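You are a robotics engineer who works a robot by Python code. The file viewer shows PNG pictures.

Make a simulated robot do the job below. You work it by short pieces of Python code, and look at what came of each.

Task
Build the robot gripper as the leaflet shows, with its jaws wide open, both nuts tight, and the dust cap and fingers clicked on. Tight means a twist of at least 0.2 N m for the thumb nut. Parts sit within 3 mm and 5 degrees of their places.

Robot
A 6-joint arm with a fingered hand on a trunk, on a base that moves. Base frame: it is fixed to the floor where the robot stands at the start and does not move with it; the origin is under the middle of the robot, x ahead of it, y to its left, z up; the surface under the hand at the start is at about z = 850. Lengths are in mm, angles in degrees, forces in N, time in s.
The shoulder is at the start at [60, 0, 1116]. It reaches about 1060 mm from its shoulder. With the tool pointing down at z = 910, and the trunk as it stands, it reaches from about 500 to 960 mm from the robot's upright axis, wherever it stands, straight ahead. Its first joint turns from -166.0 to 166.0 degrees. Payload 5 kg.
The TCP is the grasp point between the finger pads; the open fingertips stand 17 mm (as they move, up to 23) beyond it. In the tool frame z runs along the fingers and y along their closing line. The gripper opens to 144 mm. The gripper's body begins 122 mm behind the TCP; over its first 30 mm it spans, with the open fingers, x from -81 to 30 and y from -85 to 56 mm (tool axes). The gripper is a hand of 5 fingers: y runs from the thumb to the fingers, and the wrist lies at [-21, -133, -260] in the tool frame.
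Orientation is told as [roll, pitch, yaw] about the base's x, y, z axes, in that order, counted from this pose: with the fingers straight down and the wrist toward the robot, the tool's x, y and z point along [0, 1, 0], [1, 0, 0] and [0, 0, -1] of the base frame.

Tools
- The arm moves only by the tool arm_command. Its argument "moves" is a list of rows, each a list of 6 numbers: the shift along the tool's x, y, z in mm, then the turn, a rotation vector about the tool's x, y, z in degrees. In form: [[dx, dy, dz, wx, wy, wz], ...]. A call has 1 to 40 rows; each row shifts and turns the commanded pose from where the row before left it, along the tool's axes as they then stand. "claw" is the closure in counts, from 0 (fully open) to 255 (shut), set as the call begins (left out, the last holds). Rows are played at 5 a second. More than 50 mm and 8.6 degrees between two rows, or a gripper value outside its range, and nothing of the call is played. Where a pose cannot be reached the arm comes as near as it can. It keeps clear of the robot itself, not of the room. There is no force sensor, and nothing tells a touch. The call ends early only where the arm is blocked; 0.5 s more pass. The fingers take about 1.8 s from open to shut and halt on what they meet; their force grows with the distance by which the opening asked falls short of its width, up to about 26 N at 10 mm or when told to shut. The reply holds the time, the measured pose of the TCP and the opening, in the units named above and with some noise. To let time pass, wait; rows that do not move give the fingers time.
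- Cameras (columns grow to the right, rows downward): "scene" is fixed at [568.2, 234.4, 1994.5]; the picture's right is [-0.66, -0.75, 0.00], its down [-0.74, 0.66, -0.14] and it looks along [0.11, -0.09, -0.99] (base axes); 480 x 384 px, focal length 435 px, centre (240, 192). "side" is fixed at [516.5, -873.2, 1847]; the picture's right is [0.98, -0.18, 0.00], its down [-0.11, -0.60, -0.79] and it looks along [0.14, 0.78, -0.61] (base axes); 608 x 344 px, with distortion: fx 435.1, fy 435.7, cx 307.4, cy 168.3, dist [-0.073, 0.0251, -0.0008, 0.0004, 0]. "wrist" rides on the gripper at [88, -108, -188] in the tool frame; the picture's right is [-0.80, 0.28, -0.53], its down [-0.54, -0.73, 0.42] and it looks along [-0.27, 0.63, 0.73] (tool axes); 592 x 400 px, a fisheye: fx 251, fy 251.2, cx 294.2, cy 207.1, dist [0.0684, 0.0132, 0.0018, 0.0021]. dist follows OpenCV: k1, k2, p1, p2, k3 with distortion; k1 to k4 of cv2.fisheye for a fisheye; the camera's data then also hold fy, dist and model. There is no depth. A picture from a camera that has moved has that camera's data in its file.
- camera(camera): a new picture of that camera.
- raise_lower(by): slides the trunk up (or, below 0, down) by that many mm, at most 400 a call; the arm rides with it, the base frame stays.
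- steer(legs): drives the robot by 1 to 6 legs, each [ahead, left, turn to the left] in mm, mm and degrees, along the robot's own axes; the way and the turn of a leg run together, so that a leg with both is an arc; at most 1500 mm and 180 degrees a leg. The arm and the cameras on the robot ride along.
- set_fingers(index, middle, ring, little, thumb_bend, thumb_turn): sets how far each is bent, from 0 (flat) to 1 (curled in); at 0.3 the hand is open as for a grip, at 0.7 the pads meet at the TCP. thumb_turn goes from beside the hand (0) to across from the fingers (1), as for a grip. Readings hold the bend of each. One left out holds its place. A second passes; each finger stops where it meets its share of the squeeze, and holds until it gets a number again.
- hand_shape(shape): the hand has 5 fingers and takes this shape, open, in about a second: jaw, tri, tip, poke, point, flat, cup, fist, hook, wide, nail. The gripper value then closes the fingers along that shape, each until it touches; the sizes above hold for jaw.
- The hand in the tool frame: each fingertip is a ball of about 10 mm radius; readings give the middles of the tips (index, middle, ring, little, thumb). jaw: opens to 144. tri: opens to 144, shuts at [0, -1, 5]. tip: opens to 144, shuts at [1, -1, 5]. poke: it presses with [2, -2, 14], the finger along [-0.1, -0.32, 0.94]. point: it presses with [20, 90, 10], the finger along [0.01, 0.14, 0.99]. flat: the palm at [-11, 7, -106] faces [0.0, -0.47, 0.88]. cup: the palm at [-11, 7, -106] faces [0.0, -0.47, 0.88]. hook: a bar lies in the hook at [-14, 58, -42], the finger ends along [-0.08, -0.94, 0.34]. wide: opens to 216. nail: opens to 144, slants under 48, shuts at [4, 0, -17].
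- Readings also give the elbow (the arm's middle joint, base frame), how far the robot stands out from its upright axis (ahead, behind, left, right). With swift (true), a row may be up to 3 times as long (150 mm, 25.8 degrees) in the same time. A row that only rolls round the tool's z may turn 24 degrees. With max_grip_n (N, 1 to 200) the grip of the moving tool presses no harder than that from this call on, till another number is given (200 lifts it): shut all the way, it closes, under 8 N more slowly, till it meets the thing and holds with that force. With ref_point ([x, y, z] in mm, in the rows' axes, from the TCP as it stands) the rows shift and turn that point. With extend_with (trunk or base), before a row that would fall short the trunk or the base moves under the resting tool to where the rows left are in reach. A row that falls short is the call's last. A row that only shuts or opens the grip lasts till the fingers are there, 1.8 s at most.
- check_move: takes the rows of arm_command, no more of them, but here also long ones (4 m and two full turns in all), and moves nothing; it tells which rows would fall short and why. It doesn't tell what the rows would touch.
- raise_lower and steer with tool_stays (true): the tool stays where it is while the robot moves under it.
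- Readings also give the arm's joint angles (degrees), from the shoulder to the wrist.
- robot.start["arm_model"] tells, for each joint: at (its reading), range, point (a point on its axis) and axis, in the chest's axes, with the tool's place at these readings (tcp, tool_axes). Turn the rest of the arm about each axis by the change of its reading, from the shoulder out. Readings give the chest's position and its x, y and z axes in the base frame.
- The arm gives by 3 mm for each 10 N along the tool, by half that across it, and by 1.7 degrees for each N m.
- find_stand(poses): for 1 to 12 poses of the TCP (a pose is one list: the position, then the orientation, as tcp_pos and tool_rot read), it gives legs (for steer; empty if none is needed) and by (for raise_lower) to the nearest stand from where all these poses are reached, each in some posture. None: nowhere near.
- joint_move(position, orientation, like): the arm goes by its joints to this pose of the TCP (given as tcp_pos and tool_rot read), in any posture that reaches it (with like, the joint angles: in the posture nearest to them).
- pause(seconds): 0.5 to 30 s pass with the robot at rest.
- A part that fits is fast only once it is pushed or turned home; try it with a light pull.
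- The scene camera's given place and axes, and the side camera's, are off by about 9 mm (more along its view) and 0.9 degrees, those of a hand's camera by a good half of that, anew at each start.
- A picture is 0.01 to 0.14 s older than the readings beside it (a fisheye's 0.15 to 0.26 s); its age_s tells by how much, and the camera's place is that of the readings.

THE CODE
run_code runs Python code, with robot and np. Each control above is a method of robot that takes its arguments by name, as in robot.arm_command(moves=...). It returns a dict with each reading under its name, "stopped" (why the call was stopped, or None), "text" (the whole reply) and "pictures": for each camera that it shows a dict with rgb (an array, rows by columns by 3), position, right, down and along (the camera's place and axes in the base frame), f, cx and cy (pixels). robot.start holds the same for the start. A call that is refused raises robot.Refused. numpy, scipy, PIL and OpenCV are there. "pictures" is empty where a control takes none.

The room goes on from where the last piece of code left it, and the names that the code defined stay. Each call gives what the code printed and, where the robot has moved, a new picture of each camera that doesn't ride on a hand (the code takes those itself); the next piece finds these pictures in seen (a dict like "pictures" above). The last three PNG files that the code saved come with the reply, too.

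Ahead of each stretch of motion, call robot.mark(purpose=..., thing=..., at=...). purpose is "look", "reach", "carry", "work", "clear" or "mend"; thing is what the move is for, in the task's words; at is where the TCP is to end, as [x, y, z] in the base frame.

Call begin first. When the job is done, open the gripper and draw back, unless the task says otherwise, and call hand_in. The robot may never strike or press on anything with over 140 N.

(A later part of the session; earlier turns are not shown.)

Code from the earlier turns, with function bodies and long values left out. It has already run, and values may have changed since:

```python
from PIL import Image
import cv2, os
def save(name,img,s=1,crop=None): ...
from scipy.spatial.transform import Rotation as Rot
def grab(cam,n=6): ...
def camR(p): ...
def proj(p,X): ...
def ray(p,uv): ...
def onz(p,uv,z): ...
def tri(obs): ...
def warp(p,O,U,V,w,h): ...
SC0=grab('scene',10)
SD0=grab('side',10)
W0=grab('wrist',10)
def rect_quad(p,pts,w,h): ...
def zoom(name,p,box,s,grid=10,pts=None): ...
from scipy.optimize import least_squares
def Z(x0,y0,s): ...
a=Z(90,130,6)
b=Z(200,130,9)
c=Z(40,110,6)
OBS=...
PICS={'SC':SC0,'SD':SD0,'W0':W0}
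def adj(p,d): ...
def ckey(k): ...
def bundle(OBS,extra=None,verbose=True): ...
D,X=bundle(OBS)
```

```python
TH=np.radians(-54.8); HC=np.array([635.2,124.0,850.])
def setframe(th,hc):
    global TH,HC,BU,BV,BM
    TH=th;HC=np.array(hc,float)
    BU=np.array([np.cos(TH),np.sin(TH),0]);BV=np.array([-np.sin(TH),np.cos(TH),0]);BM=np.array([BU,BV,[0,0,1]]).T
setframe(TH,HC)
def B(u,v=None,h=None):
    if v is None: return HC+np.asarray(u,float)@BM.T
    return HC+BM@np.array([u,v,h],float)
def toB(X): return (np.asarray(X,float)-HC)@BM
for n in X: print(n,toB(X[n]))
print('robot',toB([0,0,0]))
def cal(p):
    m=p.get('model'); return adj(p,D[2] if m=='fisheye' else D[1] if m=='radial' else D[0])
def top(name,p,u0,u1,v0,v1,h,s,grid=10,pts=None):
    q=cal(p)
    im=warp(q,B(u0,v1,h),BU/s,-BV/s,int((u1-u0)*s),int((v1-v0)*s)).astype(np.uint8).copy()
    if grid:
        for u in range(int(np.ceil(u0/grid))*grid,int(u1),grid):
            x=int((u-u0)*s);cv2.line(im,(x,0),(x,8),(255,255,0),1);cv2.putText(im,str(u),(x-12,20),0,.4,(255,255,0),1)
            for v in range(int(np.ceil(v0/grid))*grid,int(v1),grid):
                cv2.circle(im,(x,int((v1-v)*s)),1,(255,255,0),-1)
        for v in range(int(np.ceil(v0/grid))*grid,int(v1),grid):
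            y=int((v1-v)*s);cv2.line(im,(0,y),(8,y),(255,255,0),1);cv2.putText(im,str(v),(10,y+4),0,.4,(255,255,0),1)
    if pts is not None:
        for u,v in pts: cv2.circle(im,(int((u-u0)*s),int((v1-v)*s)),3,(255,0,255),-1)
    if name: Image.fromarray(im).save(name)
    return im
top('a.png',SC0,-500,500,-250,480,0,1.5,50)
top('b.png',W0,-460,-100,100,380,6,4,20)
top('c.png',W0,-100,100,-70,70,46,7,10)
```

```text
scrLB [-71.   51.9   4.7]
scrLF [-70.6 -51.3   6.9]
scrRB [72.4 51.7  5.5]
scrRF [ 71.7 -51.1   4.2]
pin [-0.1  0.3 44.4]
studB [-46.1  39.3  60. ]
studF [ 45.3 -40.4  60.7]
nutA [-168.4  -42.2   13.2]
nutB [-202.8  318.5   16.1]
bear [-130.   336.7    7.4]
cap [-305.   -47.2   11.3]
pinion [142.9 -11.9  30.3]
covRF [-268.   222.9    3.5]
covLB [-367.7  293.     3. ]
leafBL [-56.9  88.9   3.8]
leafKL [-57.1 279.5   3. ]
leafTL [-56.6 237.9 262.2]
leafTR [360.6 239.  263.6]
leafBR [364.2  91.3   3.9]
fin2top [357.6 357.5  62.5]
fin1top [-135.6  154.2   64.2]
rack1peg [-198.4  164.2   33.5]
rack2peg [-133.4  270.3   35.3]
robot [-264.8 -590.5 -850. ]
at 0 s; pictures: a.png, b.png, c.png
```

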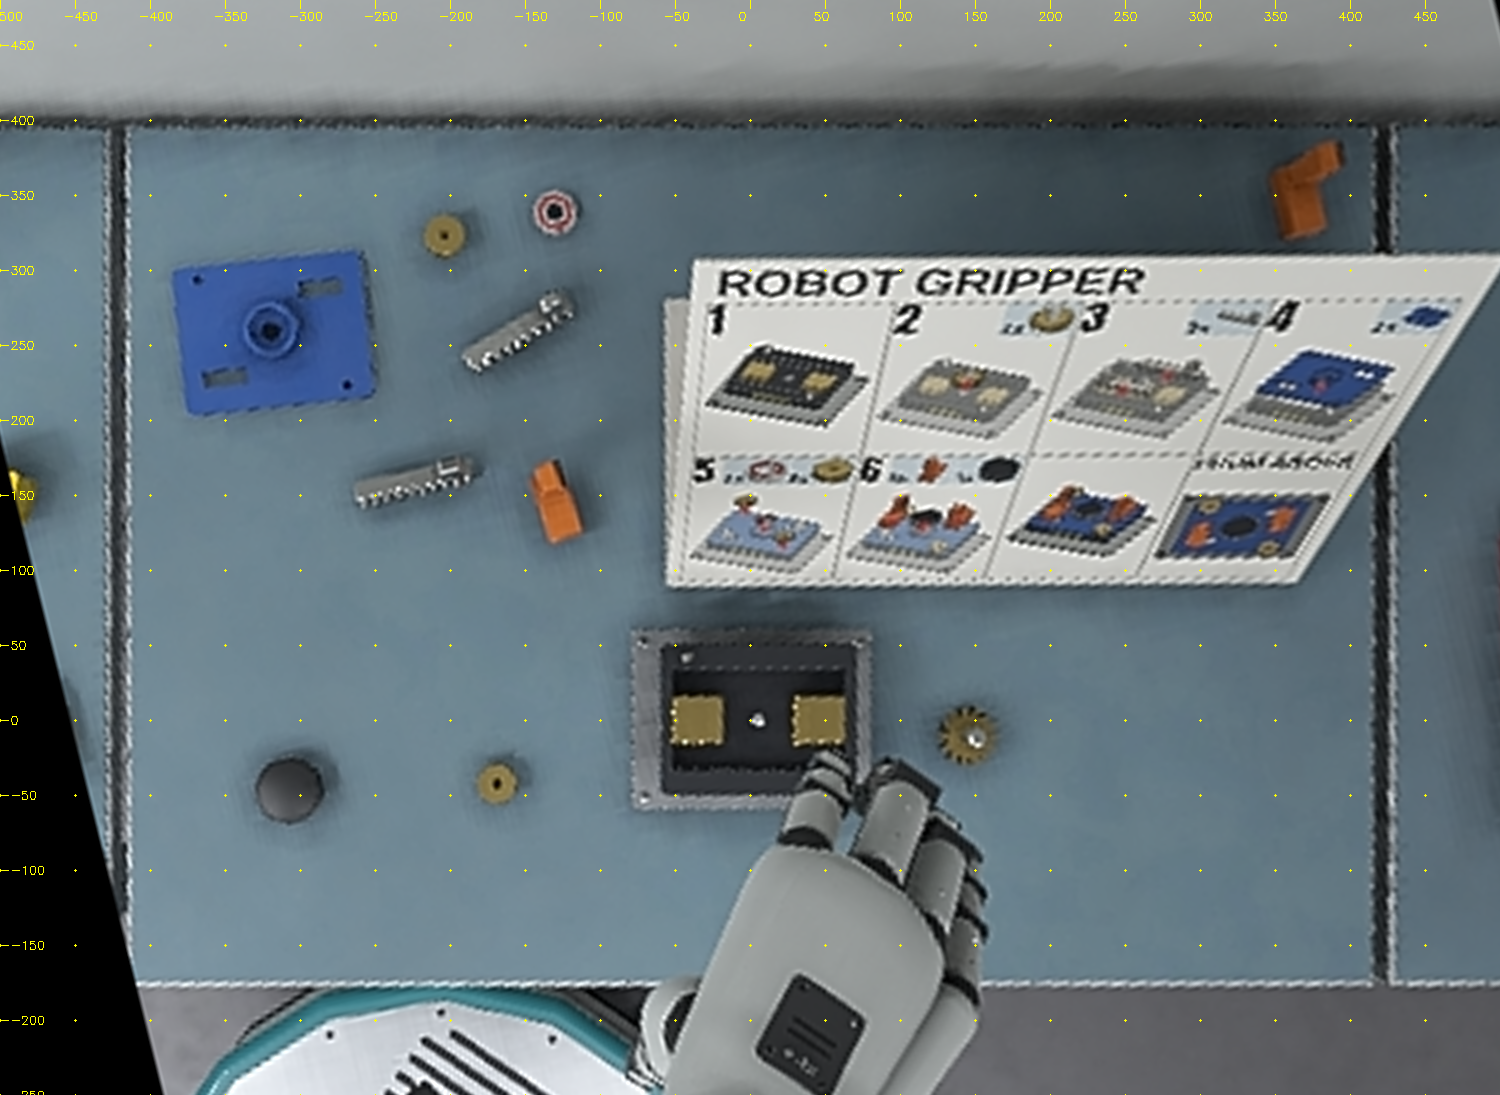

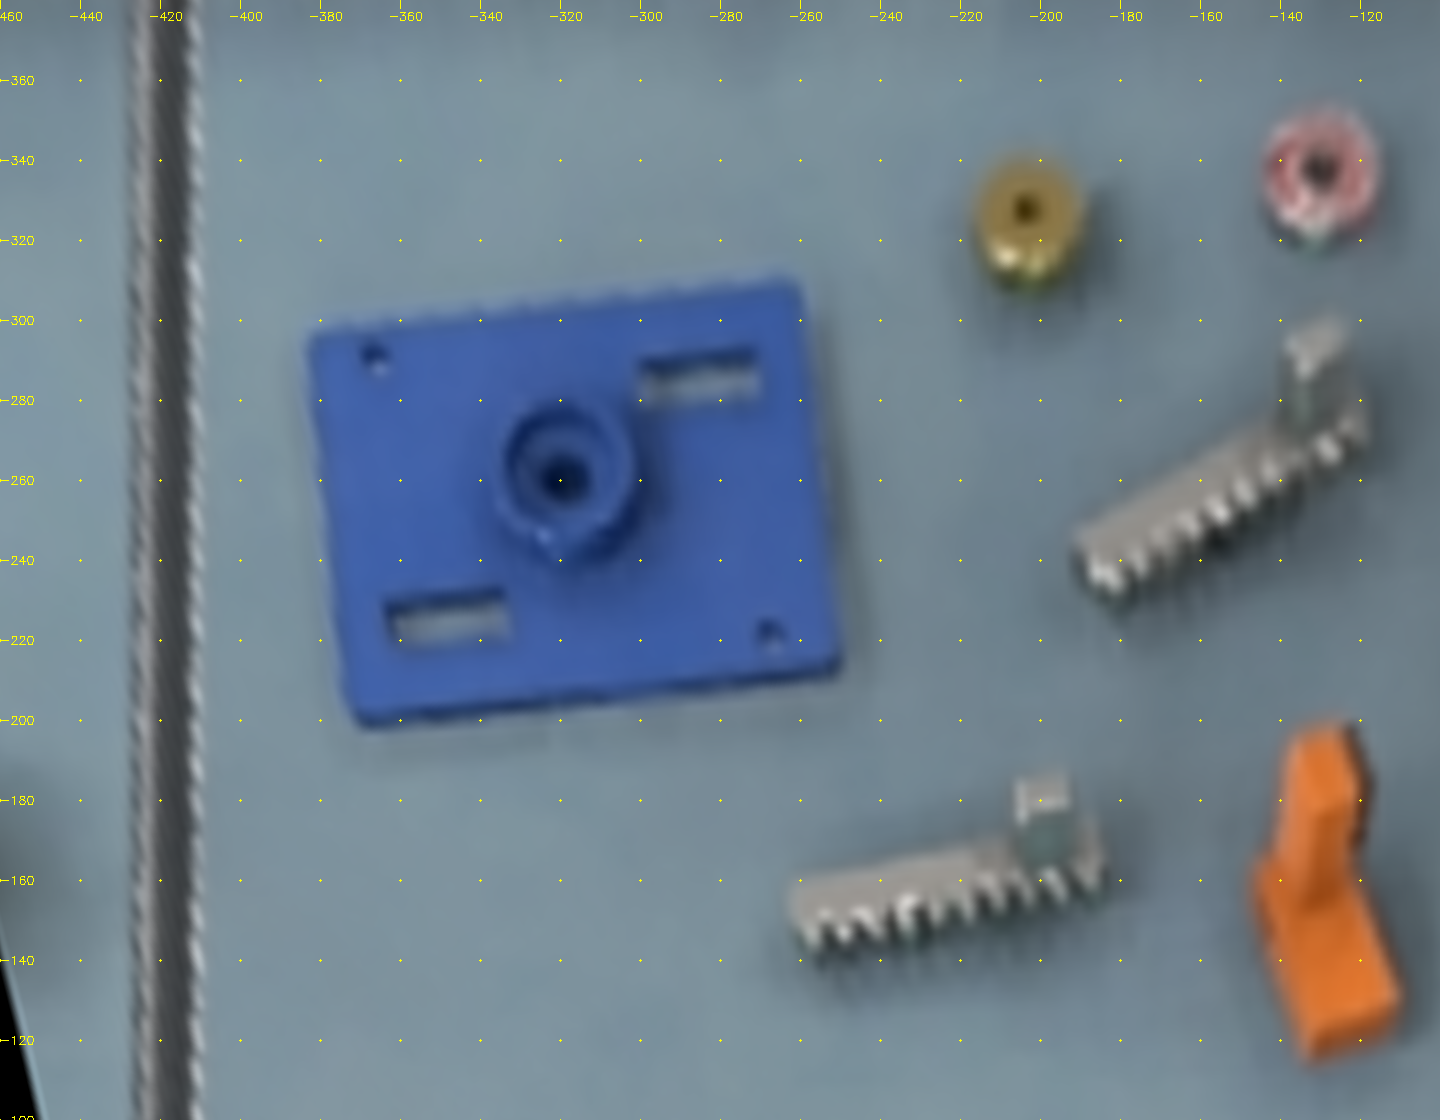

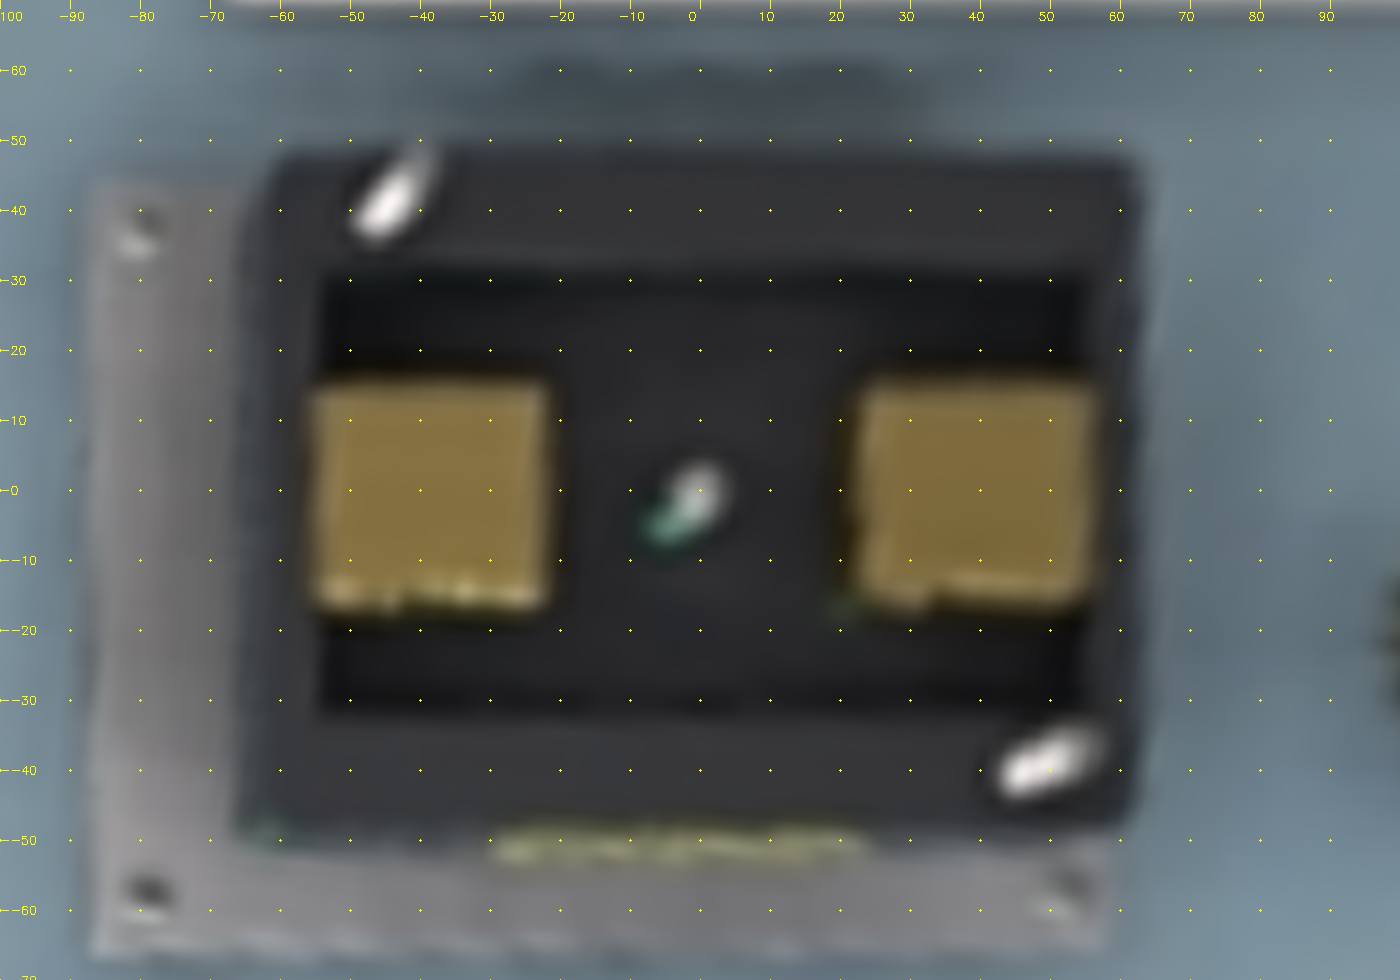

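```python
R0=np.array([[0,1,0],[1,0,0],[0,0,-1.]]).T
def rpy2R(rpy): return Rot.from_euler('xyz',rpy,degrees=True).as_matrix()@R0
def R2rpy(R): return Rot.from_matrix(R@R0.T).as_euler('xyz',degrees=True)
def Rphi(phi,tx=0,ty=0):
    # bench yaw phi (0: tool y along +v); tx,ty tilts about the tool's own x,y
    return rpy2R([0,0,np.degrees(TH)+90+phi])@Rot.from_rotvec(np.radians([tx,ty,0])).as_matrix()
AM=robot.start['arm_model']
JI=[0,1,3,4,5,6]
q0=np.array(AM['at'])[JI];JP=np.array(AM['point'])[JI];JA=np.array(AM['axis'])[JI];JR=np.array(AM['range'])[JI]
JA=JA/np.linalg.norm(JA,axis=1)[:,None]
def fk(q,full=False):
    R=np.eye(3);t=np.zeros(3);pts=[]
    for i in range(6):
        pts.append(R@JP[i]+t)
        Ri=Rot.from_rotvec(JA[i]*np.radians(q[i]-q0[i])).as_matrix()
        t=R@(JP[i]-Ri@JP[i])+t;R=R@Ri
    p=R@np.array(AM['tcp'])+t;Rt=R@np.array(AM['tool_axes']).T
    return (p,Rt,np.array(pts)) if full else (p,Rt)
CH=np.array(robot.start['chest position']);CHR=np.array(robot.start['chest axes']).T
def ik(p,R,q,ch=None,chR=None):
    ch=CH if ch is None else ch;chR=CHR if chR is None else chR
    pl=chR.T@(p-ch);Rl=chR.T@R
    def f(x):
        a,b=fk(x);return np.r_[a-pl,Rot.from_matrix(Rl.T@b).as_rotvec()*300]
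    s=least_squares(f,np.clip(q,JR[:,0]+1e-3,JR[:,1]-1e-3),bounds=(JR[:,0],JR[:,1]))
    return s.x,np.linalg.norm(s.fun)
for name,pt in [('housing',(0,0,60)),('rack1',(-198,164,25)),('rack2',(-133,270,25)),('bear',(-130,337,10)),('cap',(-305,-47,10))]:
    print(name)
    for sgn in (1,-1):
        q=q0.copy()
        for phi in range(0,211,30):
            q,e=ik(B(*pt),Rphi(sgn*phi),q)
            print('  ',sgn*phi,q,round(e,1))
```

```text
housing
   0 [ -3.6  20.8 114.3  51.1  25.4 -88.2] 0.0
   30 [   0.6   28.4  102.4   37.3   52.3 -115.7] 0.0
   60 [   0.6   38.    86.6   18.7   78.2 -138.6] 0.0
   90 [  -2.4   47.8   69.7   -1.7  103.1 -163.9] 0.0
   120 [ -10.9   47.2   69.7  -16.   104.4 -172. ] 72.4
   150 [ -21.4   40.2   84.2  -27.9   89.5 -172. ] 157.0
   180 [ -29.6   34.   103.4  -45.3   70.4 -172. ] 208.9
   210 [ -30.4   29.8  120.7  -71.2   52.8 -172. ] 220.6
   0 [ -3.6  20.8 114.3  51.1  25.4 -88.2] 0.0
   -30 [ -11.6   17.5  119.2  151.4   -8.7 -142.2] 0.0
   -60 [-19.9  20.  115.5 129.8 -34.3 -77.6] 0.0
   -90 [-24.7  27.2 104.4 148.  -61.1 -52. ] 0.0
   -120 [-25.6  34.8  93.2 164.  -81.8 -26.9] 18.3
   -150 [-24.7  35.   97.3 164.  -79.9  -2. ] 103.4
   -180 [-23.   33.5 103.3 164.  -70.7  20.8] 184.8
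   -210 [-22.2  31.2 109.8 164.  -56.   45.9] 249.6
rack1
   0 [-29.9  36.4  95.   12.   13.9 -22.9] 0.0
   30 [-24.2  41.5  86.2  38.6  37.2 -87.8] 0.0
   60 [ -21.7   51.5   68.4   25.3   66.7 -115.4] 0.0
   90 [ -22.4   67.4   39.4    4.8  101.3 -141.6] 0.0
   120 [ -25.6   78.    19.1  -17.   127.9 -172. ] 28.7
   150 [ -34.    62.1   47.5  -20.5  105.3 -172. ] 125.1
   180 [ -43.3   51.5   71.   -33.5   83.9 -172. ] 203.9
   210 [ -48.2   44.3   94.1  -55.3   61.4 -172. ] 241.7
   0 [-29.9  36.4  95.   12.   13.9 -22.9] 0.0
   -30 [-36.8  37.1  93.9 -57.   28.2  66.2] 0.0
   -60 [-41.9  43.3  83.  -62.8  56.4  82.9] 0.0
   -90 [-43.6  54.3  63.3 -63.8  86.8  88.3] 0.0
   -120 [-42.3  73.4  28.3 -73.9 126.3  82.6] 0.0
   -150 [-39.1  81.8  11.8 -82.9 153.9  84.7] 33.0
   -180 [-34.6  81.4  11.8 -71.4 160.  108. ] 53.6
   -210 [-29.6  81.4  11.8 -46.  150.5 145.1] 50.9
rack2
   0 [-25.3  53.7  64.4   6.   30.  -27.9] 0.0
   30 [-20.8  62.8  47.9  20.8  54.6 -78.4] 0.0
   60 [ -18.9   82.4   11.8   10.1   90.4 -108.7] 19.9
   90 [ -19.6   82.    11.8    2.7  105.5 -139.9] 69.4
   120 [ -22.1   81.3   11.8  -12.9  120.  -171.9] 110.5
   150 [ -30.4   70.7   31.4  -21.2  103.9 -172. ] 178.9
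   180 [ -39.    59.1   58.3  -36.5   80.7 -172. ] 249.9
   210 [ -42.    51.5   83.3  -61.4   56.9 -172. ] 279.7
   0 [-25.3  53.7  64.4   6.   30.  -27.9] 0.0
   -30 [-31.1  53.5  64.8 -39.8  36.2  38.7] 0.0
   -60 [-35.8  61.9  49.5 -57.2  65.   62.2] 0.0
   -90 [-37.8  82.4  11.8 -69.7 104.   62.3] 16.8
   -120 [-37.3  82.1  11.8 -72.5 119.1  79.4] 66.6
   -150 [-34.9  81.3  11.8 -68.2 131.1  97.8] 108.5
   -180 [-30.9  80.6  11.8 -55.1 136.3 122.3] 133.1
   -210 [-26.2  80.6  11.8 -34.3 131.7 154.1] 133.8
bear
   0 [-26.   72.1  32.8  -2.9  45.1 -26.1] 0.0
   30 [-21.9  83.7  11.8  10.9  66.4 -71.2] 20.3
   60 [ -20.1   83.8   11.8   14.7   80.4 -105.8] 66.7
   90 [ -20.5   83.2   11.8    7.8   95.3 -136.4] 116.0
   120 [ -22.8   82.2   11.8   -6.8  109.1 -167.1] 157.5
   150 [ -30.2   75.8   23.4  -19.2  100.8 -172. ] 209.5
   180 [ -38.6   65.3   48.9  -36.1   79.  -172. ] 273.8
   210 [ -41.2   57.7   74.4  -62.1   55.1 -172. ] 301.1
   0 [-26.   72.1  32.8  -2.9  45.1 -26.1] 0.0
   -30 [-31.3  71.8  33.4 -36.   50.1  25.3] 0.0
   -60 [-35.5  83.7  11.8 -56.5  77.6  47.3] 18.8
   -90 [-37.3  83.8  11.8 -65.7  93.8  68.4] 64.7
   -120 [-36.9  83.2  11.8 -67.  108.3  86.1] 114.2
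   -150 [-34.7  82.3  11.8 -61.  119.2 105.5] 156.1
   -180 [-31.   81.5  11.8 -47.  123.8 130.3] 180.7
   -210 [-26.6  81.5  11.8 -26.9 119.8 160.8] 181.2
cap
   0 [-43.7  13.4 135.5  44.3  -8.8 -32.9] 0.0
   30 [ -33.7   16.2  131.2   85.3   21.2 -122.1] 0.0
   60 [ -28.7   23.   120.6   51.4   44.5 -130. ] 0.0
   90 [ -28.8   31.1  107.    27.5   66.5 -145.6] 0.0
   120 [ -32.3   38.7   93.8    6.8   86.4 -164.7] 0.0
   150 [ -41.6   40.9   88.8  -10.6   92.3 -172. ] 53.6
   180 [ -53.    37.1   97.5  -24.2   82.5 -172. ] 125.9
   210 [ -61.9   32.8  112.7  -41.2   66.8 -172. ] 171.1
   0 [-43.7  13.4 135.5  44.3  -8.8 -32.9] 0.0
   -30 [-53.7  16.1 131.5 109.6 -31.7 -52.7] 0.0
   -60 [-58.9  22.7 121.  139.6 -54.8 -39.1] 0.0
   -90 [-59.   30.8 107.4 163.6 -75.8 -21.3] 0.0
   -120 [-57.   31.8 110.6 164.  -72.4   1.6] 83.1
   -150 [-54.5  31.1 115.7 164.  -62.4  22.8] 161.9
   -180 [-53.4  29.4 121.4 164.  -47.5  46.4] 224.3
   -210 [-54.8  26.6 126.4 164.  -29.9  75.4] 257.5
at 0 s; pictures: none, as the robot has not moved
```

```python
def ikb(p,R,ch,sign=1):
    best=None
    for j5,j7 in ((0,0),(40,-90),(-40,90),(0,-150),(0,150)):
        d=p-ch;a1=-np.degrees(np.arctan2(d[1],d[0]))
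        q,e=ik(p,R,np.array([a1,30,90,j5,sign*50,j7]),ch,np.eye(3))
        if e<0.5 and q[4]*sign>0: return q,e
        if best is None or e<best[1]: best=(q,e)
    return best
for du,dv,dz in [(0,0,-120),(0,0,-220),(40,50,-220),(40,50,-300)]:
    ch=CH+BU*du+BV*dv+[0,0,dz]
    print('stand',du,dv,dz)
    for name,pt,phis in [('housing',(0,0,60),(-120,-90,-30,0,90)),('nutL',(-46,40,62),(-120,-20,90)),('nutR',(46,-40,62),(-120,-30,90)),('pinion',(143,-12,25),(-35,0)),('rack1',(-198,164,25),(-81,)),('rack2',(-133,270,25),(-60,)),('bear',(-130,337,10),(-10,)),('cap',(-305,-47,10),(0,)),('nutA',(-168,-42,10),(0,45))]:
        print('  ',name,[(phi,np.round(ikb(B(*pt),Rphi(phi),ch)[0][2:]).astype(int).tolist(),round(ikb(B(*pt),Rphi(phi),ch)[1])) for phi in phis])
```

```text
stand 0 0 -120
   housing [(-120, [83, -66, 101, 88], 0), (-90, [99, -62, 74, 79], 0), (-30, [114, -17, 27, 7], 0), (0, [109, 25, 38, -67], 0), (90, [63, -10, 119, -165], 0)]
   nutL [(-120, [74, -68, 108, 86], 0), (-20, [109, -8, 28, -6], 0), (90, [59, -7, 118, -159], 0)]
   nutR [(-120, [90, -65, 95, 87], 0), (-30, [116, -5, 26, -9], 0), (90, [65, -14, 122, -172], 0)]
   pinion [(-35, [104, -2, 24, -12], 0), (0, [95, 29, 47, -84], 0)]
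   rack1 [(-81, [66, -65, 89, 75], 0)]
   rack2 [(-60, [43, -57, 77, 50], 0)]
   bear [(-10, [28, -17, 58, -12], 0)]
   cap [(0, [132, -25, 17, 22], 0)]
   nutA [(0, [130, 24, 19, -43], 0), (45, [117, 33, 56, -114], 0)]
stand 0 0 -220
   housing [(-120, [74, -73, 116, 73], 0), (-90, [90, -63, 86, 65], 0), (-30, [105, -18, 43, -1], 0), (0, [100, 13, 52, -60], 0), (90, [51, -21, 138, -171], 0)]
   nutL [(-120, [64, -77, 124, 70], 0), (-20, [101, -12, 43, -10], 0), (90, [45, -18, 137, -164], 0)]
   nutR [(-120, [81, -71, 109, 73], 0), (-30, [107, -10, 43, -13], 0), (90, [45, -35, 155, 172], 16)]
   pinion [(-35, [97, -7, 39, -14], 0), (0, [87, 18, 59, -77], 0)]
   rack1 [(-81, [56, -69, 102, 61], 0)]
   rack2 [(-60, [22, -61, 95, 33], 0)]
   bear [(-10, [12, -22, 74, -18], 11)]
   cap [(0, [124, -19, 34, 7], 0)]
   nutA [(0, [123, 6, 35, -33], 0), (45, [110, 22, 68, -106], 0)]
stand 40 50 -220
   housing [(-120, [87, -71, 114, 79], 0), (-90, [101, -64, 87, 69], 0), (-30, [115, -20, 43, 3], 0), (0, [111, 13, 50, -58], 0), (90, [72, -13, 126, -166], 0)]
   nutL [(-120, [78, -74, 121, 78], 0), (-20, [111, -15, 42, -5], 0), (90, [68, -10, 124, -159], 0)]
   nutR [(-120, [94, -69, 108, 78], 0), (-30, [117, -11, 42, -11], 0), (90, [74, -17, 129, -172], 7)]
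   pinion [(-35, [109, -7, 37, -14], 0), (0, [101, 20, 56, -80], 0)]
   rack1 [(-81, [70, -68, 100, 69], 0)]
   rack2 [(-60, [53, -59, 84, 48], 0)]
   bear [(-10, [47, -19, 57, -8], 0)]
   cap [(0, [130, -29, 38, 20], 0)]
   nutA [(0, [131, 0, 35, -23], 0), (45, [120, 23, 65, -103], 0)]
stand 40 50 -300
   housing [(-120, [77, -80, 128, 65], 0), (-90, [91, -67, 98, 57], 0), (-30, [105, -22, 56, -3], 0), (0, [101, 5, 63, -56], 0), (90, [60, -24, 144, -172], 1)]
   nutL [(-120, [67, -85, 136, 62], 0), (-20, [101, -18, 56, -10], 0), (90, [55, -20, 141, -164], 0)]
   nutR [(-120, [83, -77, 121, 65], 0), (-30, [107, -15, 56, -15], 0), (90, [59, -36, 157, 172], 8)]
   pinion [(-35, [100, -11, 50, -17], 0), (0, [92, 12, 67, -75], 0)]
   rack1 [(-81, [59, -74, 112, 56], 0)]
   rack2 [(-60, [37, -63, 98, 34], 0)]
   bear [(-10, [29, -24, 75, -15], 0)]
   cap [(0, [121, -28, 51, 11], 0)]
   nutA [(0, [122, -6, 49, -24], 0), (45, [112, 15, 76, -98], 0)]
at 0 s; pictures: none, as the robot has not moved
```

```python
zoom('a.png',SD0,(0,0,330,344),4,20)
zoom('b.png',SC0,(260,140,480,384),5,20)
zoom('c.png',SD0,(380,150,520,280),9,10)
```

```text
at 0 s; pictures: a.png, b.png, c.png
```

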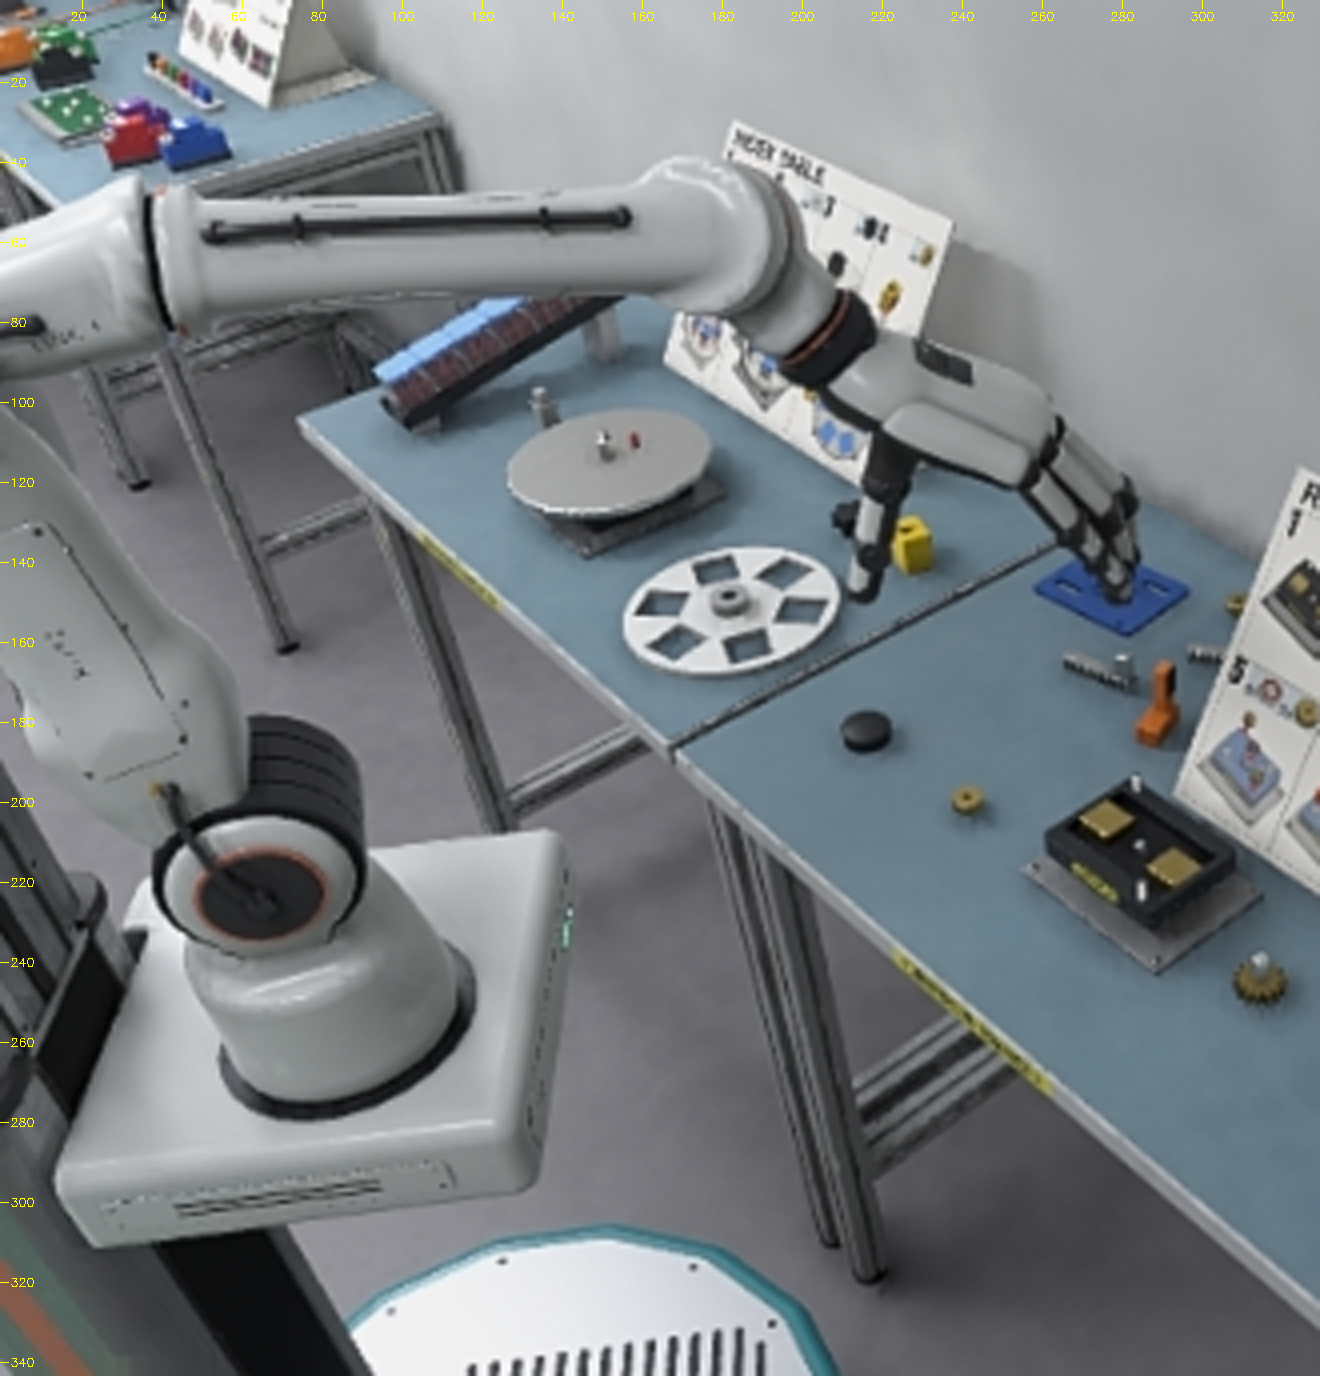

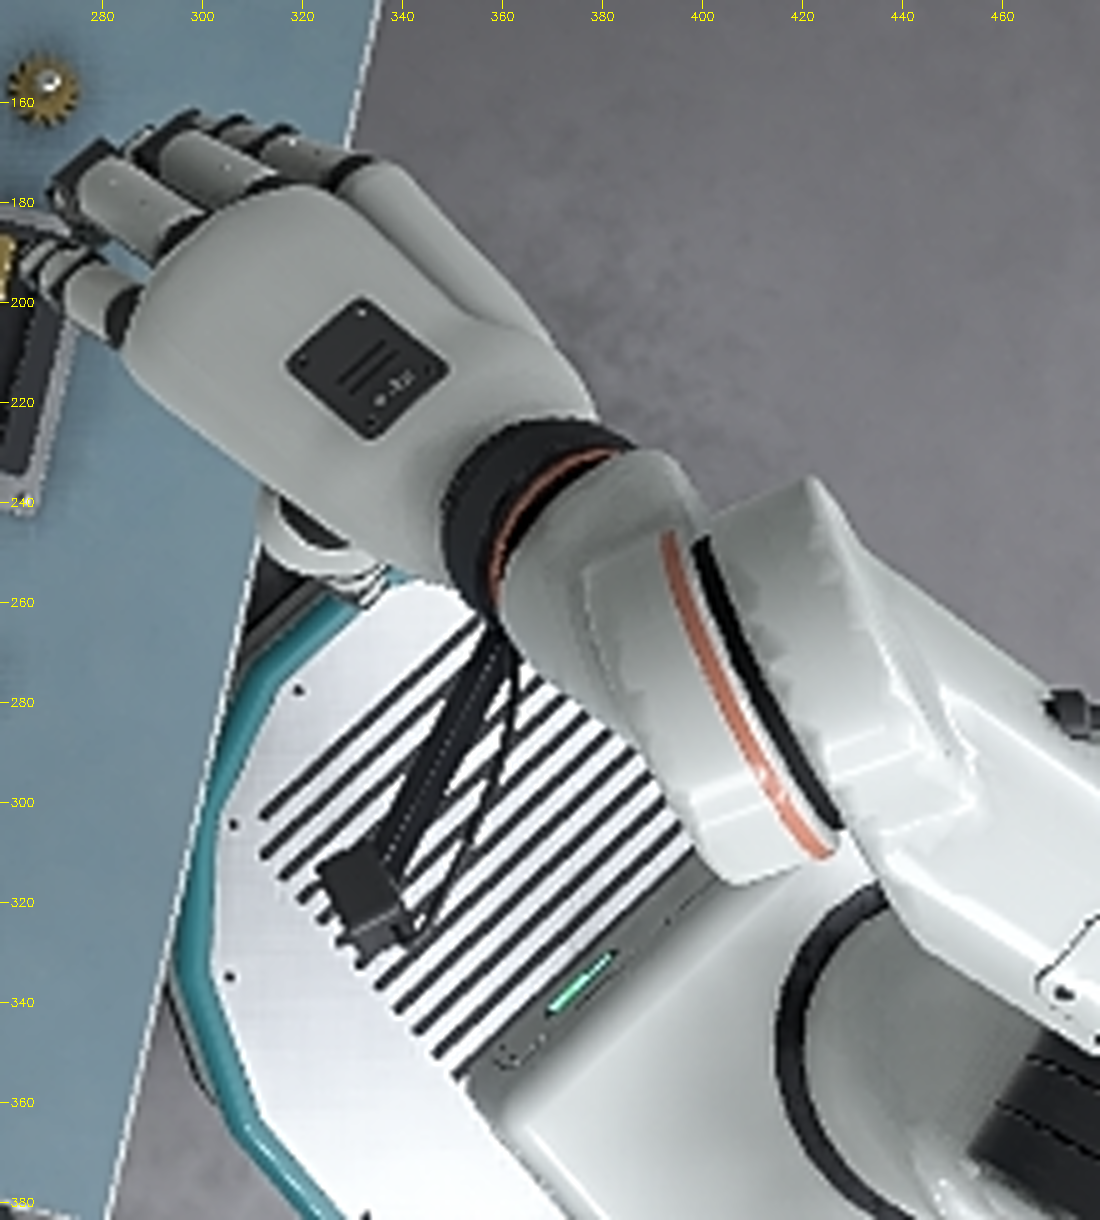

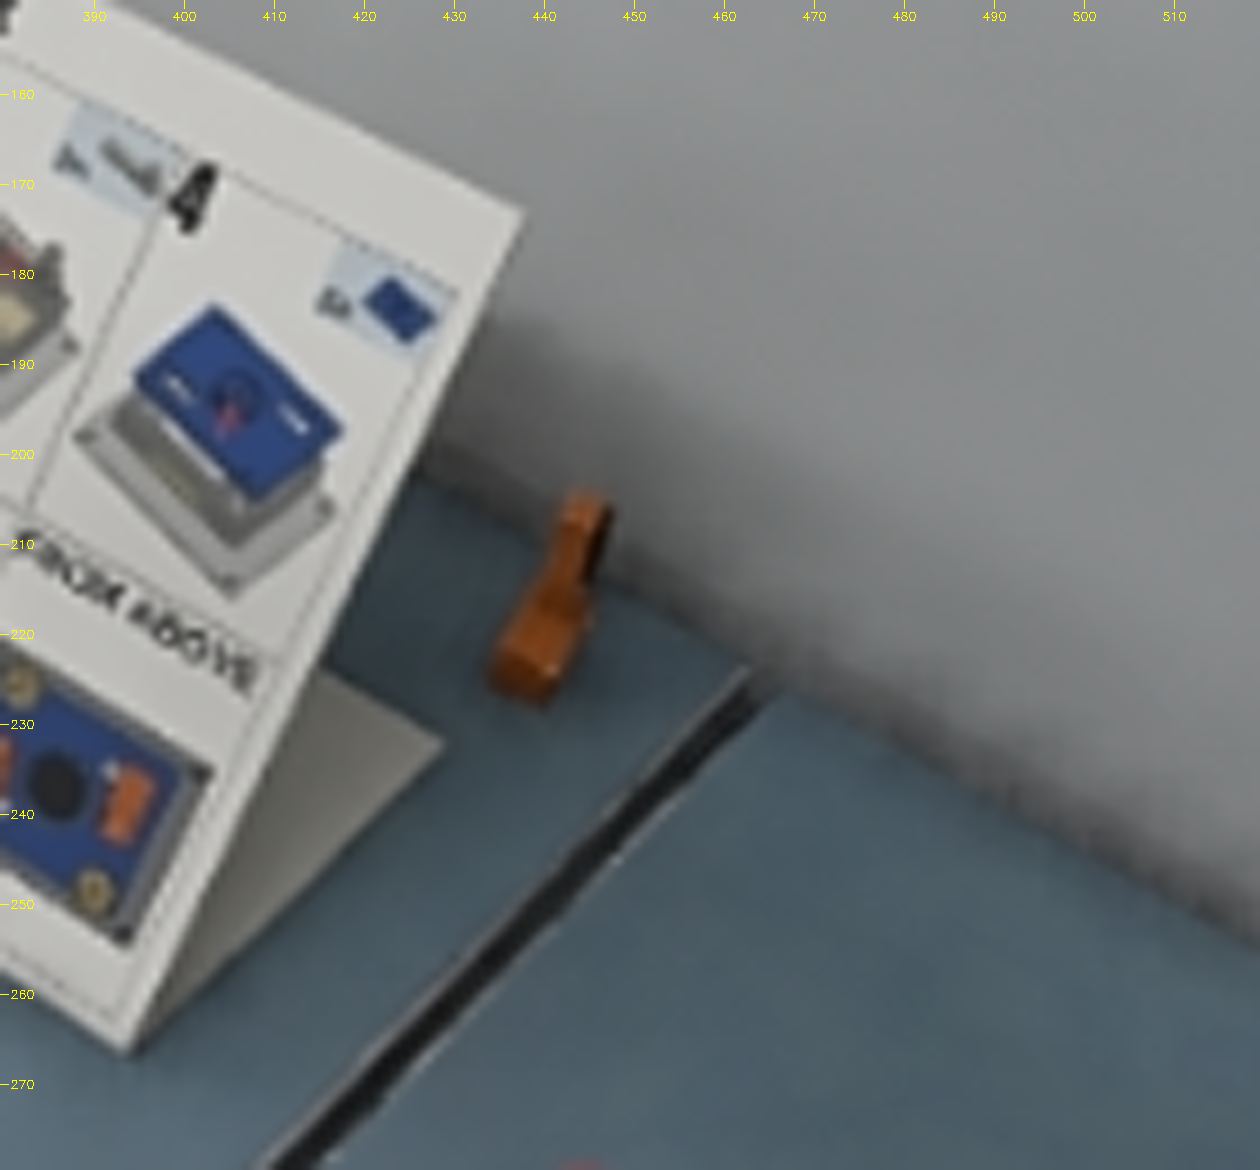

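```python
ps=[robot.camera(camera='wrist')['pictures']['wrist'] for i in range(8)]
print(np.array([p['position'] for p in ps]).std(0),np.array([p['along'] for p in ps]).std(0)*573)
LOG=[]
def rd(r,show=True):
    global LAST
    LAST=r;LOG.append({k:v for k,v in r.items() if k!='pictures'})
    p=np.array(r['tcp_pos']);R=rpy2R(r['tool_rot'])
    if show:
        print('t',r['time'],'B',toB(p),'phi %.1f'%(((r['tool_rot'][2]-np.degrees(TH)-90)+180)%360-180),'rp',r['tool_rot'][:2],'w',r['gripper_width'],'q',r['joint angles'],'stop',r['stopped'])
    return p,R
robot.mark(purpose='reach',thing='pinion',at=B(143,-12,25).tolist())
r=robot.raise_lower(by=-130);rd(r);print(r['text'])
r=robot.hand_shape(shape='tip');rd(r);print(r['text'])
W1=grab('wrist',6)
save('a.png',W1['rgb'],2.5)
```

```text
[0. 0. 0.] [0. 0. 0.]
t 2.1 B [-43.9 -99.9 206.9] phi -35.2 rp [-0.1, 0.1] w 143.5 q [-13.4, -17.2, 0.0, 115.3, -25.5, 53.9, 4.3] stop None
time: 2.1
tcp_pos: [528.3, 102.3, 1056.9]
tool_rot: [-0.1, 0.1, 0.0]
gripper_width: 143.5
shape: jaw
bend: [0.3, 0.3, 0.3, 0.3, 0.3, 0.97]
fingertips: [[9.1, 81.4, 4.5], [-15.6, 81.8, 6.4], [-39.8, 83.2, -0.4], [-60.8, 80.3, -26.0], [-0.4, -83.1, 3.1]]
joint angles: [-13.4, -17.2, 0.0, 115.3, -25.5, 53.9, 4.3]
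elbow: [-7.8, -16.5, 1337.6]
trunk travel left (down, up): [-395.0, 195.0]
robot x, y, heading: [-1.0, 0.6, -0.2]
stands out: [636.0, 319.0, 319.0, 319.0]
chest position: [1.0, -0.0, 985.9]
chest axes: [[1.0, 0.0, -0.0004], [0.0, 1.0, -0.0006], [0.0004, 0.0006, 1.0]]
t 3.0 B [ -43.9 -100.1  206.6] phi -35.3 rp [-0.1, 0.1] w 136.0 q [-13.5, -17.2, 0.0, 115.4, -25.6, 53.9, 4.5] stop None
time: 3.0
tcp_pos: [528.1, 102.2, 1056.6]
tool_rot: [-0.1, 0.1, -0.1]
gripper_width: 136.0
shape: tip
bend: [0.31, 0.9, 0.94, 0.93, 0.31, 0.97]
fingertips: [[0.9, 80.6, 3.9], [-12.8, -4.8, -59.8], [-35.4, -10.5, -75.2], [-52.2, -13.5, -80.3], [-0.4, -83.1, 3.1]]
joint angles: [-13.5, -17.2, 0.0, 115.4, -25.6, 53.9, 4.5]
elbow: [-7.8, -16.5, 1337.6]
trunk travel left (down, up): [-395.0, 195.0]
robot x, y, heading: [-1.0, 0.6, -0.2]
stands out: [622.0, 319.0, 319.0, 319.0]
chest position: [0.9, -0.0, 985.9]
chest axes: [[1.0, 0.0, -0.0003], [0.0, 1.0, -0.0006], [0.0003, 0.0006, 1.0]]
at 6 s; pictures: scene, side, a.png
```

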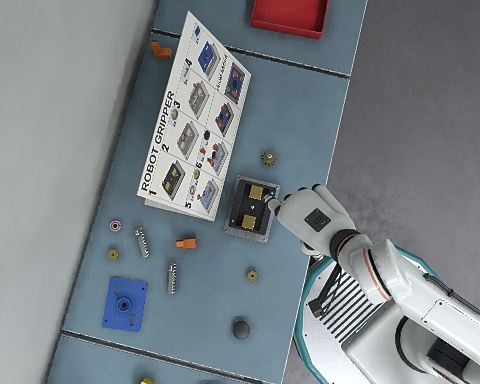

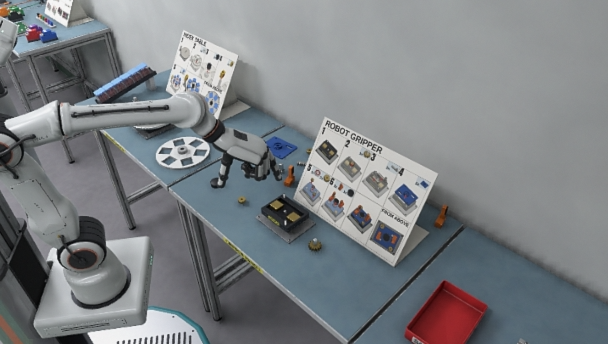

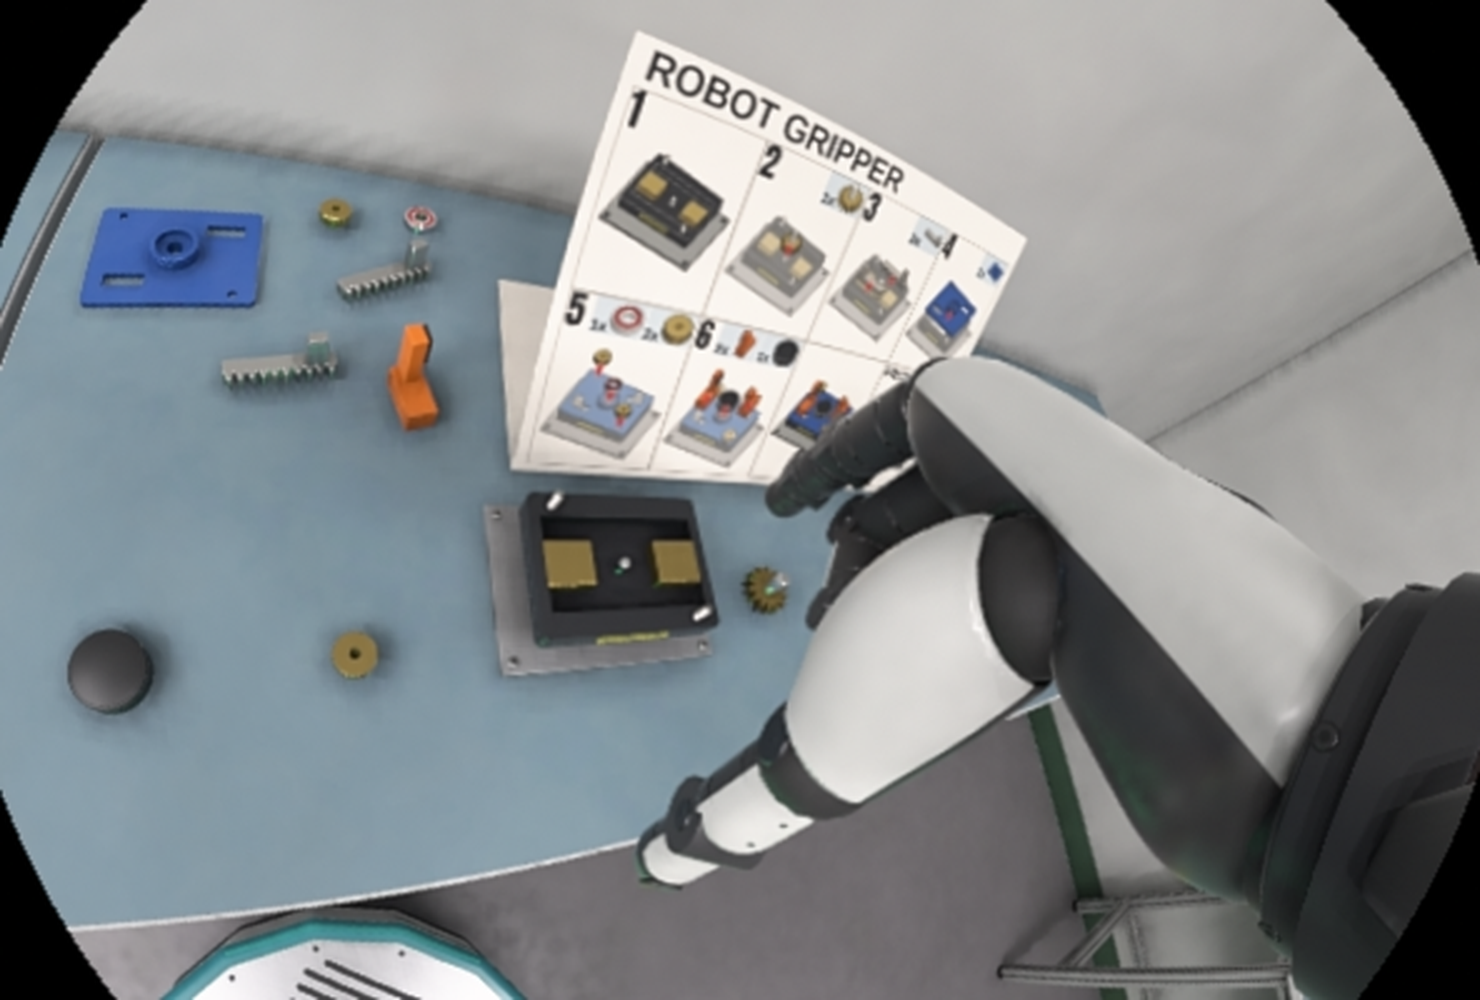

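```python
CP=np.array([528.2,102.0,1056.8]);CR=rpy2R([0,0,0])
def rows_for(wps,vmax=45,wmax=8.0,endslow=True,blend=0,acc=18):
    # wps: list of (p,R); smooth path from the commanded pose
    P=[CP]+[np.asarray(w[0],float) for w in wps];Rs=[CR]+[w[1] for w in wps]
    pts=[];rv=[]
    dense_p=[P[0]];dense_R=[Rs[0]]
    for i in range(len(P)-1):
        w=Rot.from_matrix(Rs[i+1]@Rs[i].T).as_rotvec()
        L=max(np.linalg.norm(P[i+1]-P[i]),np.degrees(np.linalg.norm(w))*vmax/wmax)
        n=max(int(np.ceil(L/0.5)),1)
        for k in range(1,n+1):
            dense_p.append(P[i]+(P[i+1]-P[i])*k/n);dense_R.append(Rot.from_rotvec(w*k/n).as_matrix()@Rs[i])
    dp=np.array(dense_p);N=len(dp)
    if blend>0:
        out=dp.copy();cs=np.vstack([np.zeros(3),np.cumsum(dp,0)])
        for i in range(N):
            h=min(int(blend*2),i,N-1-i)
            out[i]=(cs[i+h+1]-cs[i-h])/(2*h+1)
        dp=out
    L=(N-1)*0.5
    a=min(acc,vmax)
    for n in range(1,400):
        st=np.array([min(vmax,a*(k+1),a*(n-k) if endslow else 1e9) for k in range(n)],float)
        if st.sum()>=L:break
    s=np.cumsum(st)/st.sum()*(N-1)
    rows=[];p,R=CP,CR;poses=[]
    for x in s:
        i=min(int(x+1e-9),N-1);f=x-i
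        p2=dp[i] if i>=N-1 else dp[i]*(1-f)+dp[i+1]*f
        R2=dense_R[min(int(round(x)),N-1)]
        rows.append(np.r_[R.T@(p2-p),np.degrees(Rot.from_matrix(R.T@R2).as_rotvec())].round(4).tolist());p,R=p2,R2;poses.append((p,R))
    return rows,poses
def play(rows,poses,claw=None,show=True,**kw):
    global CP,CR
    for i in range(0,len(rows),40):
        k=dict(kw)
        if claw is not None and i==0:k['claw']=int(claw)
        r=robot.arm_command(moves=rows[i:i+40],**k)
        p,R=rd(r,show)
        CP,CR=poses[min(i+39,len(rows)-1)]
        if r['stopped']:
            print(r['text']);CP,CR=p,R;return r
    if show:print('   err(B) meas-cmd',(p-CP)@BM,'rot(tool)',np.degrees(Rot.from_matrix(CR.T@R).as_rotvec()))
    return r
def go(wps,claw=None,vmax=45,wmax=8.0,blend=0,acc=18,show=True,endslow=True,**kw):
    rows,poses=rows_for(wps,vmax,wmax,endslow,blend,acc)
    return play(rows,poses,claw,show,**kw)
def grip(claw,n=1,**kw):
    r=play([[0]*6]*n,[(CP,CR)]*n,claw,**kw);print('   tips',r['fingertips'][0],r['fingertips'][4],'bend',r['bend']);return r
def chk(wps,**k):
    rows,poses=rows_for(wps,**k);r=robot.check_move(moves=rows[:40]);print(len(rows),r['text'])
r=go([(B(143,-12,85),Rphi(-35))],claw=180)
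print(r['fingertips'],r['bend'],list(r['pictures']))
W2=grab('wrist',6)
save('a.png',W2['rgb'],2.5)
```

```text
t 10.9 B [144.2 -12.   84.4] phi -35.2 rp [0.0, 0.2] w 41.6 q [2.5, 13.7, 0.0, 99.5, -5.9, 34.7, -13.5] stop None
   err(B) meas-cmd [ 1.2  0.  -0.6] rot(tool) [0.2 0.  0.2]
[[0.4, 30.8, 6.1], [-12.9, -5.2, -67.0], [-34.9, -9.0, -77.9], [-51.0, -12.8, -87.9], [-0.2, -32.0, 4.4]] [0.58, 0.93, 0.95, 0.96, 0.58, 1.0] []
at 11 s; pictures: scene, side, a.png
```

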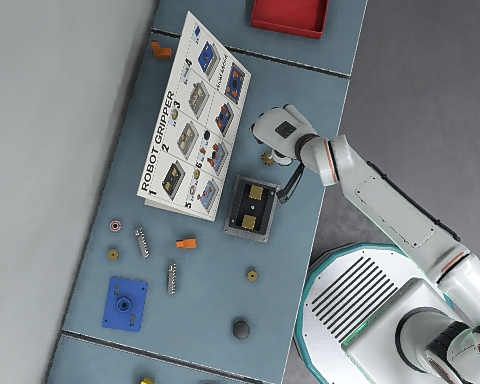

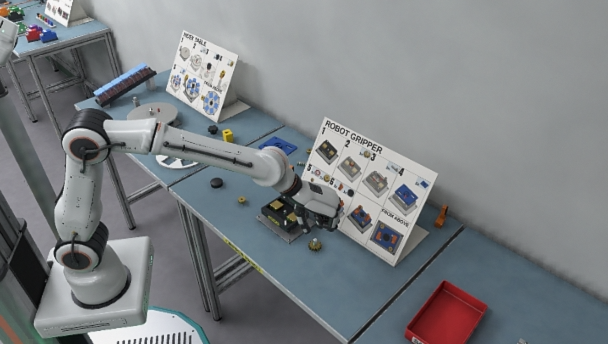

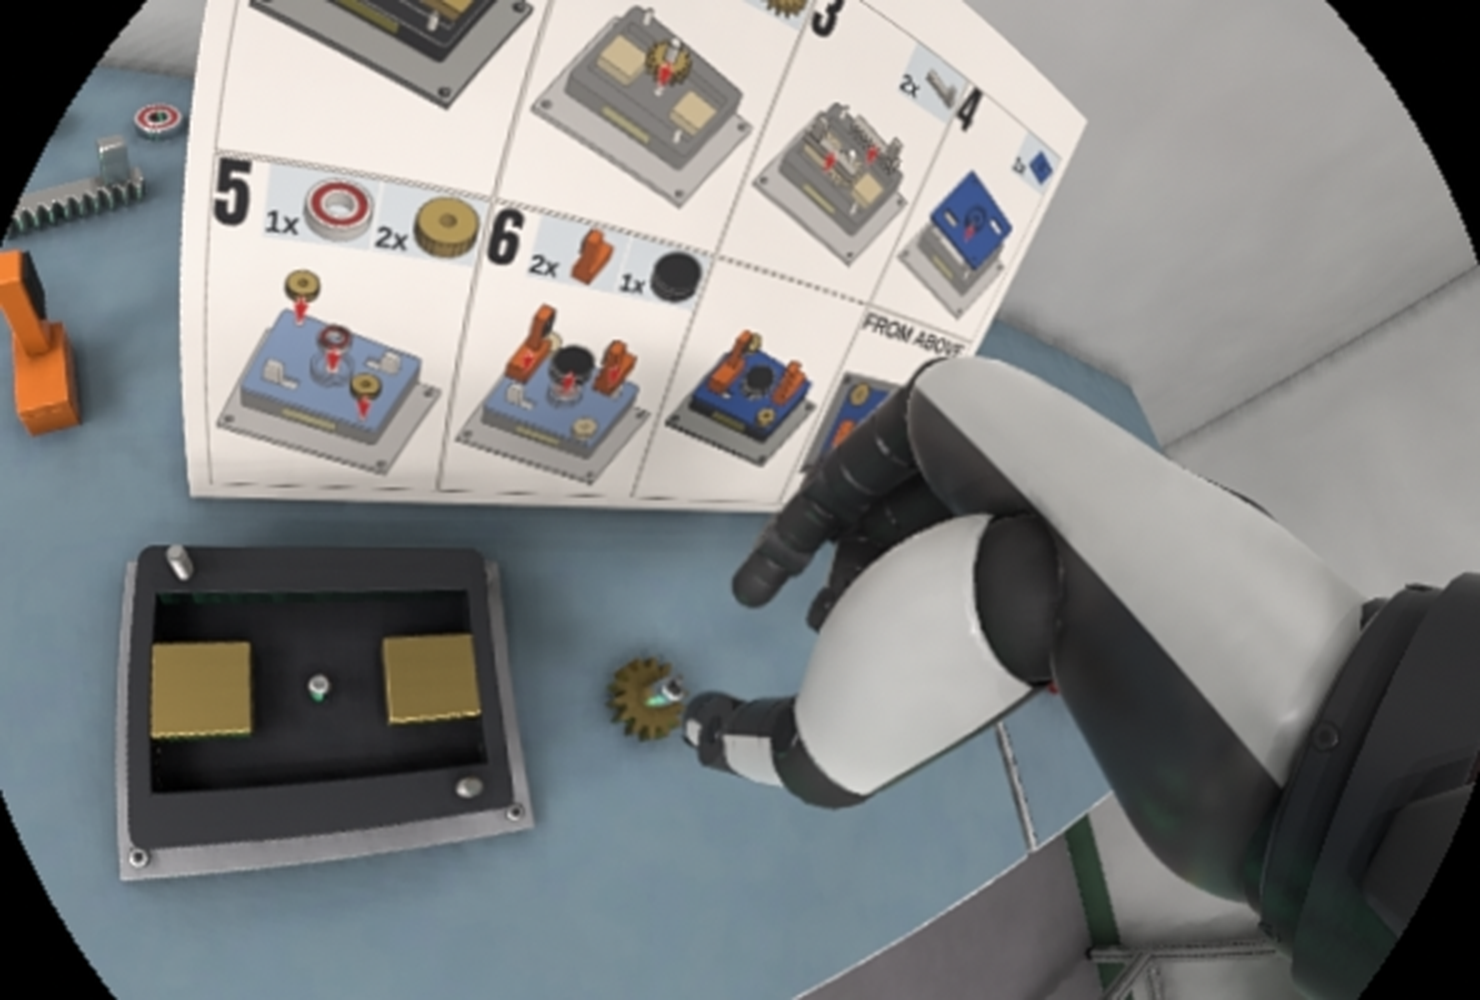

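```python
zoom('a.png',W2,(40,205,290,360),6)
zoom('b.png',W1,(180,180,330,280),9)
zoom('c.png',W2,(70,0,410,200),4.5,0)
print(W1['position'],W2['position'])
```

```text
[ 422.   188.2 1243.9] [ 600.2   85.5 1121.7]
at 11 s; pictures: a.png, b.png, c.png
```

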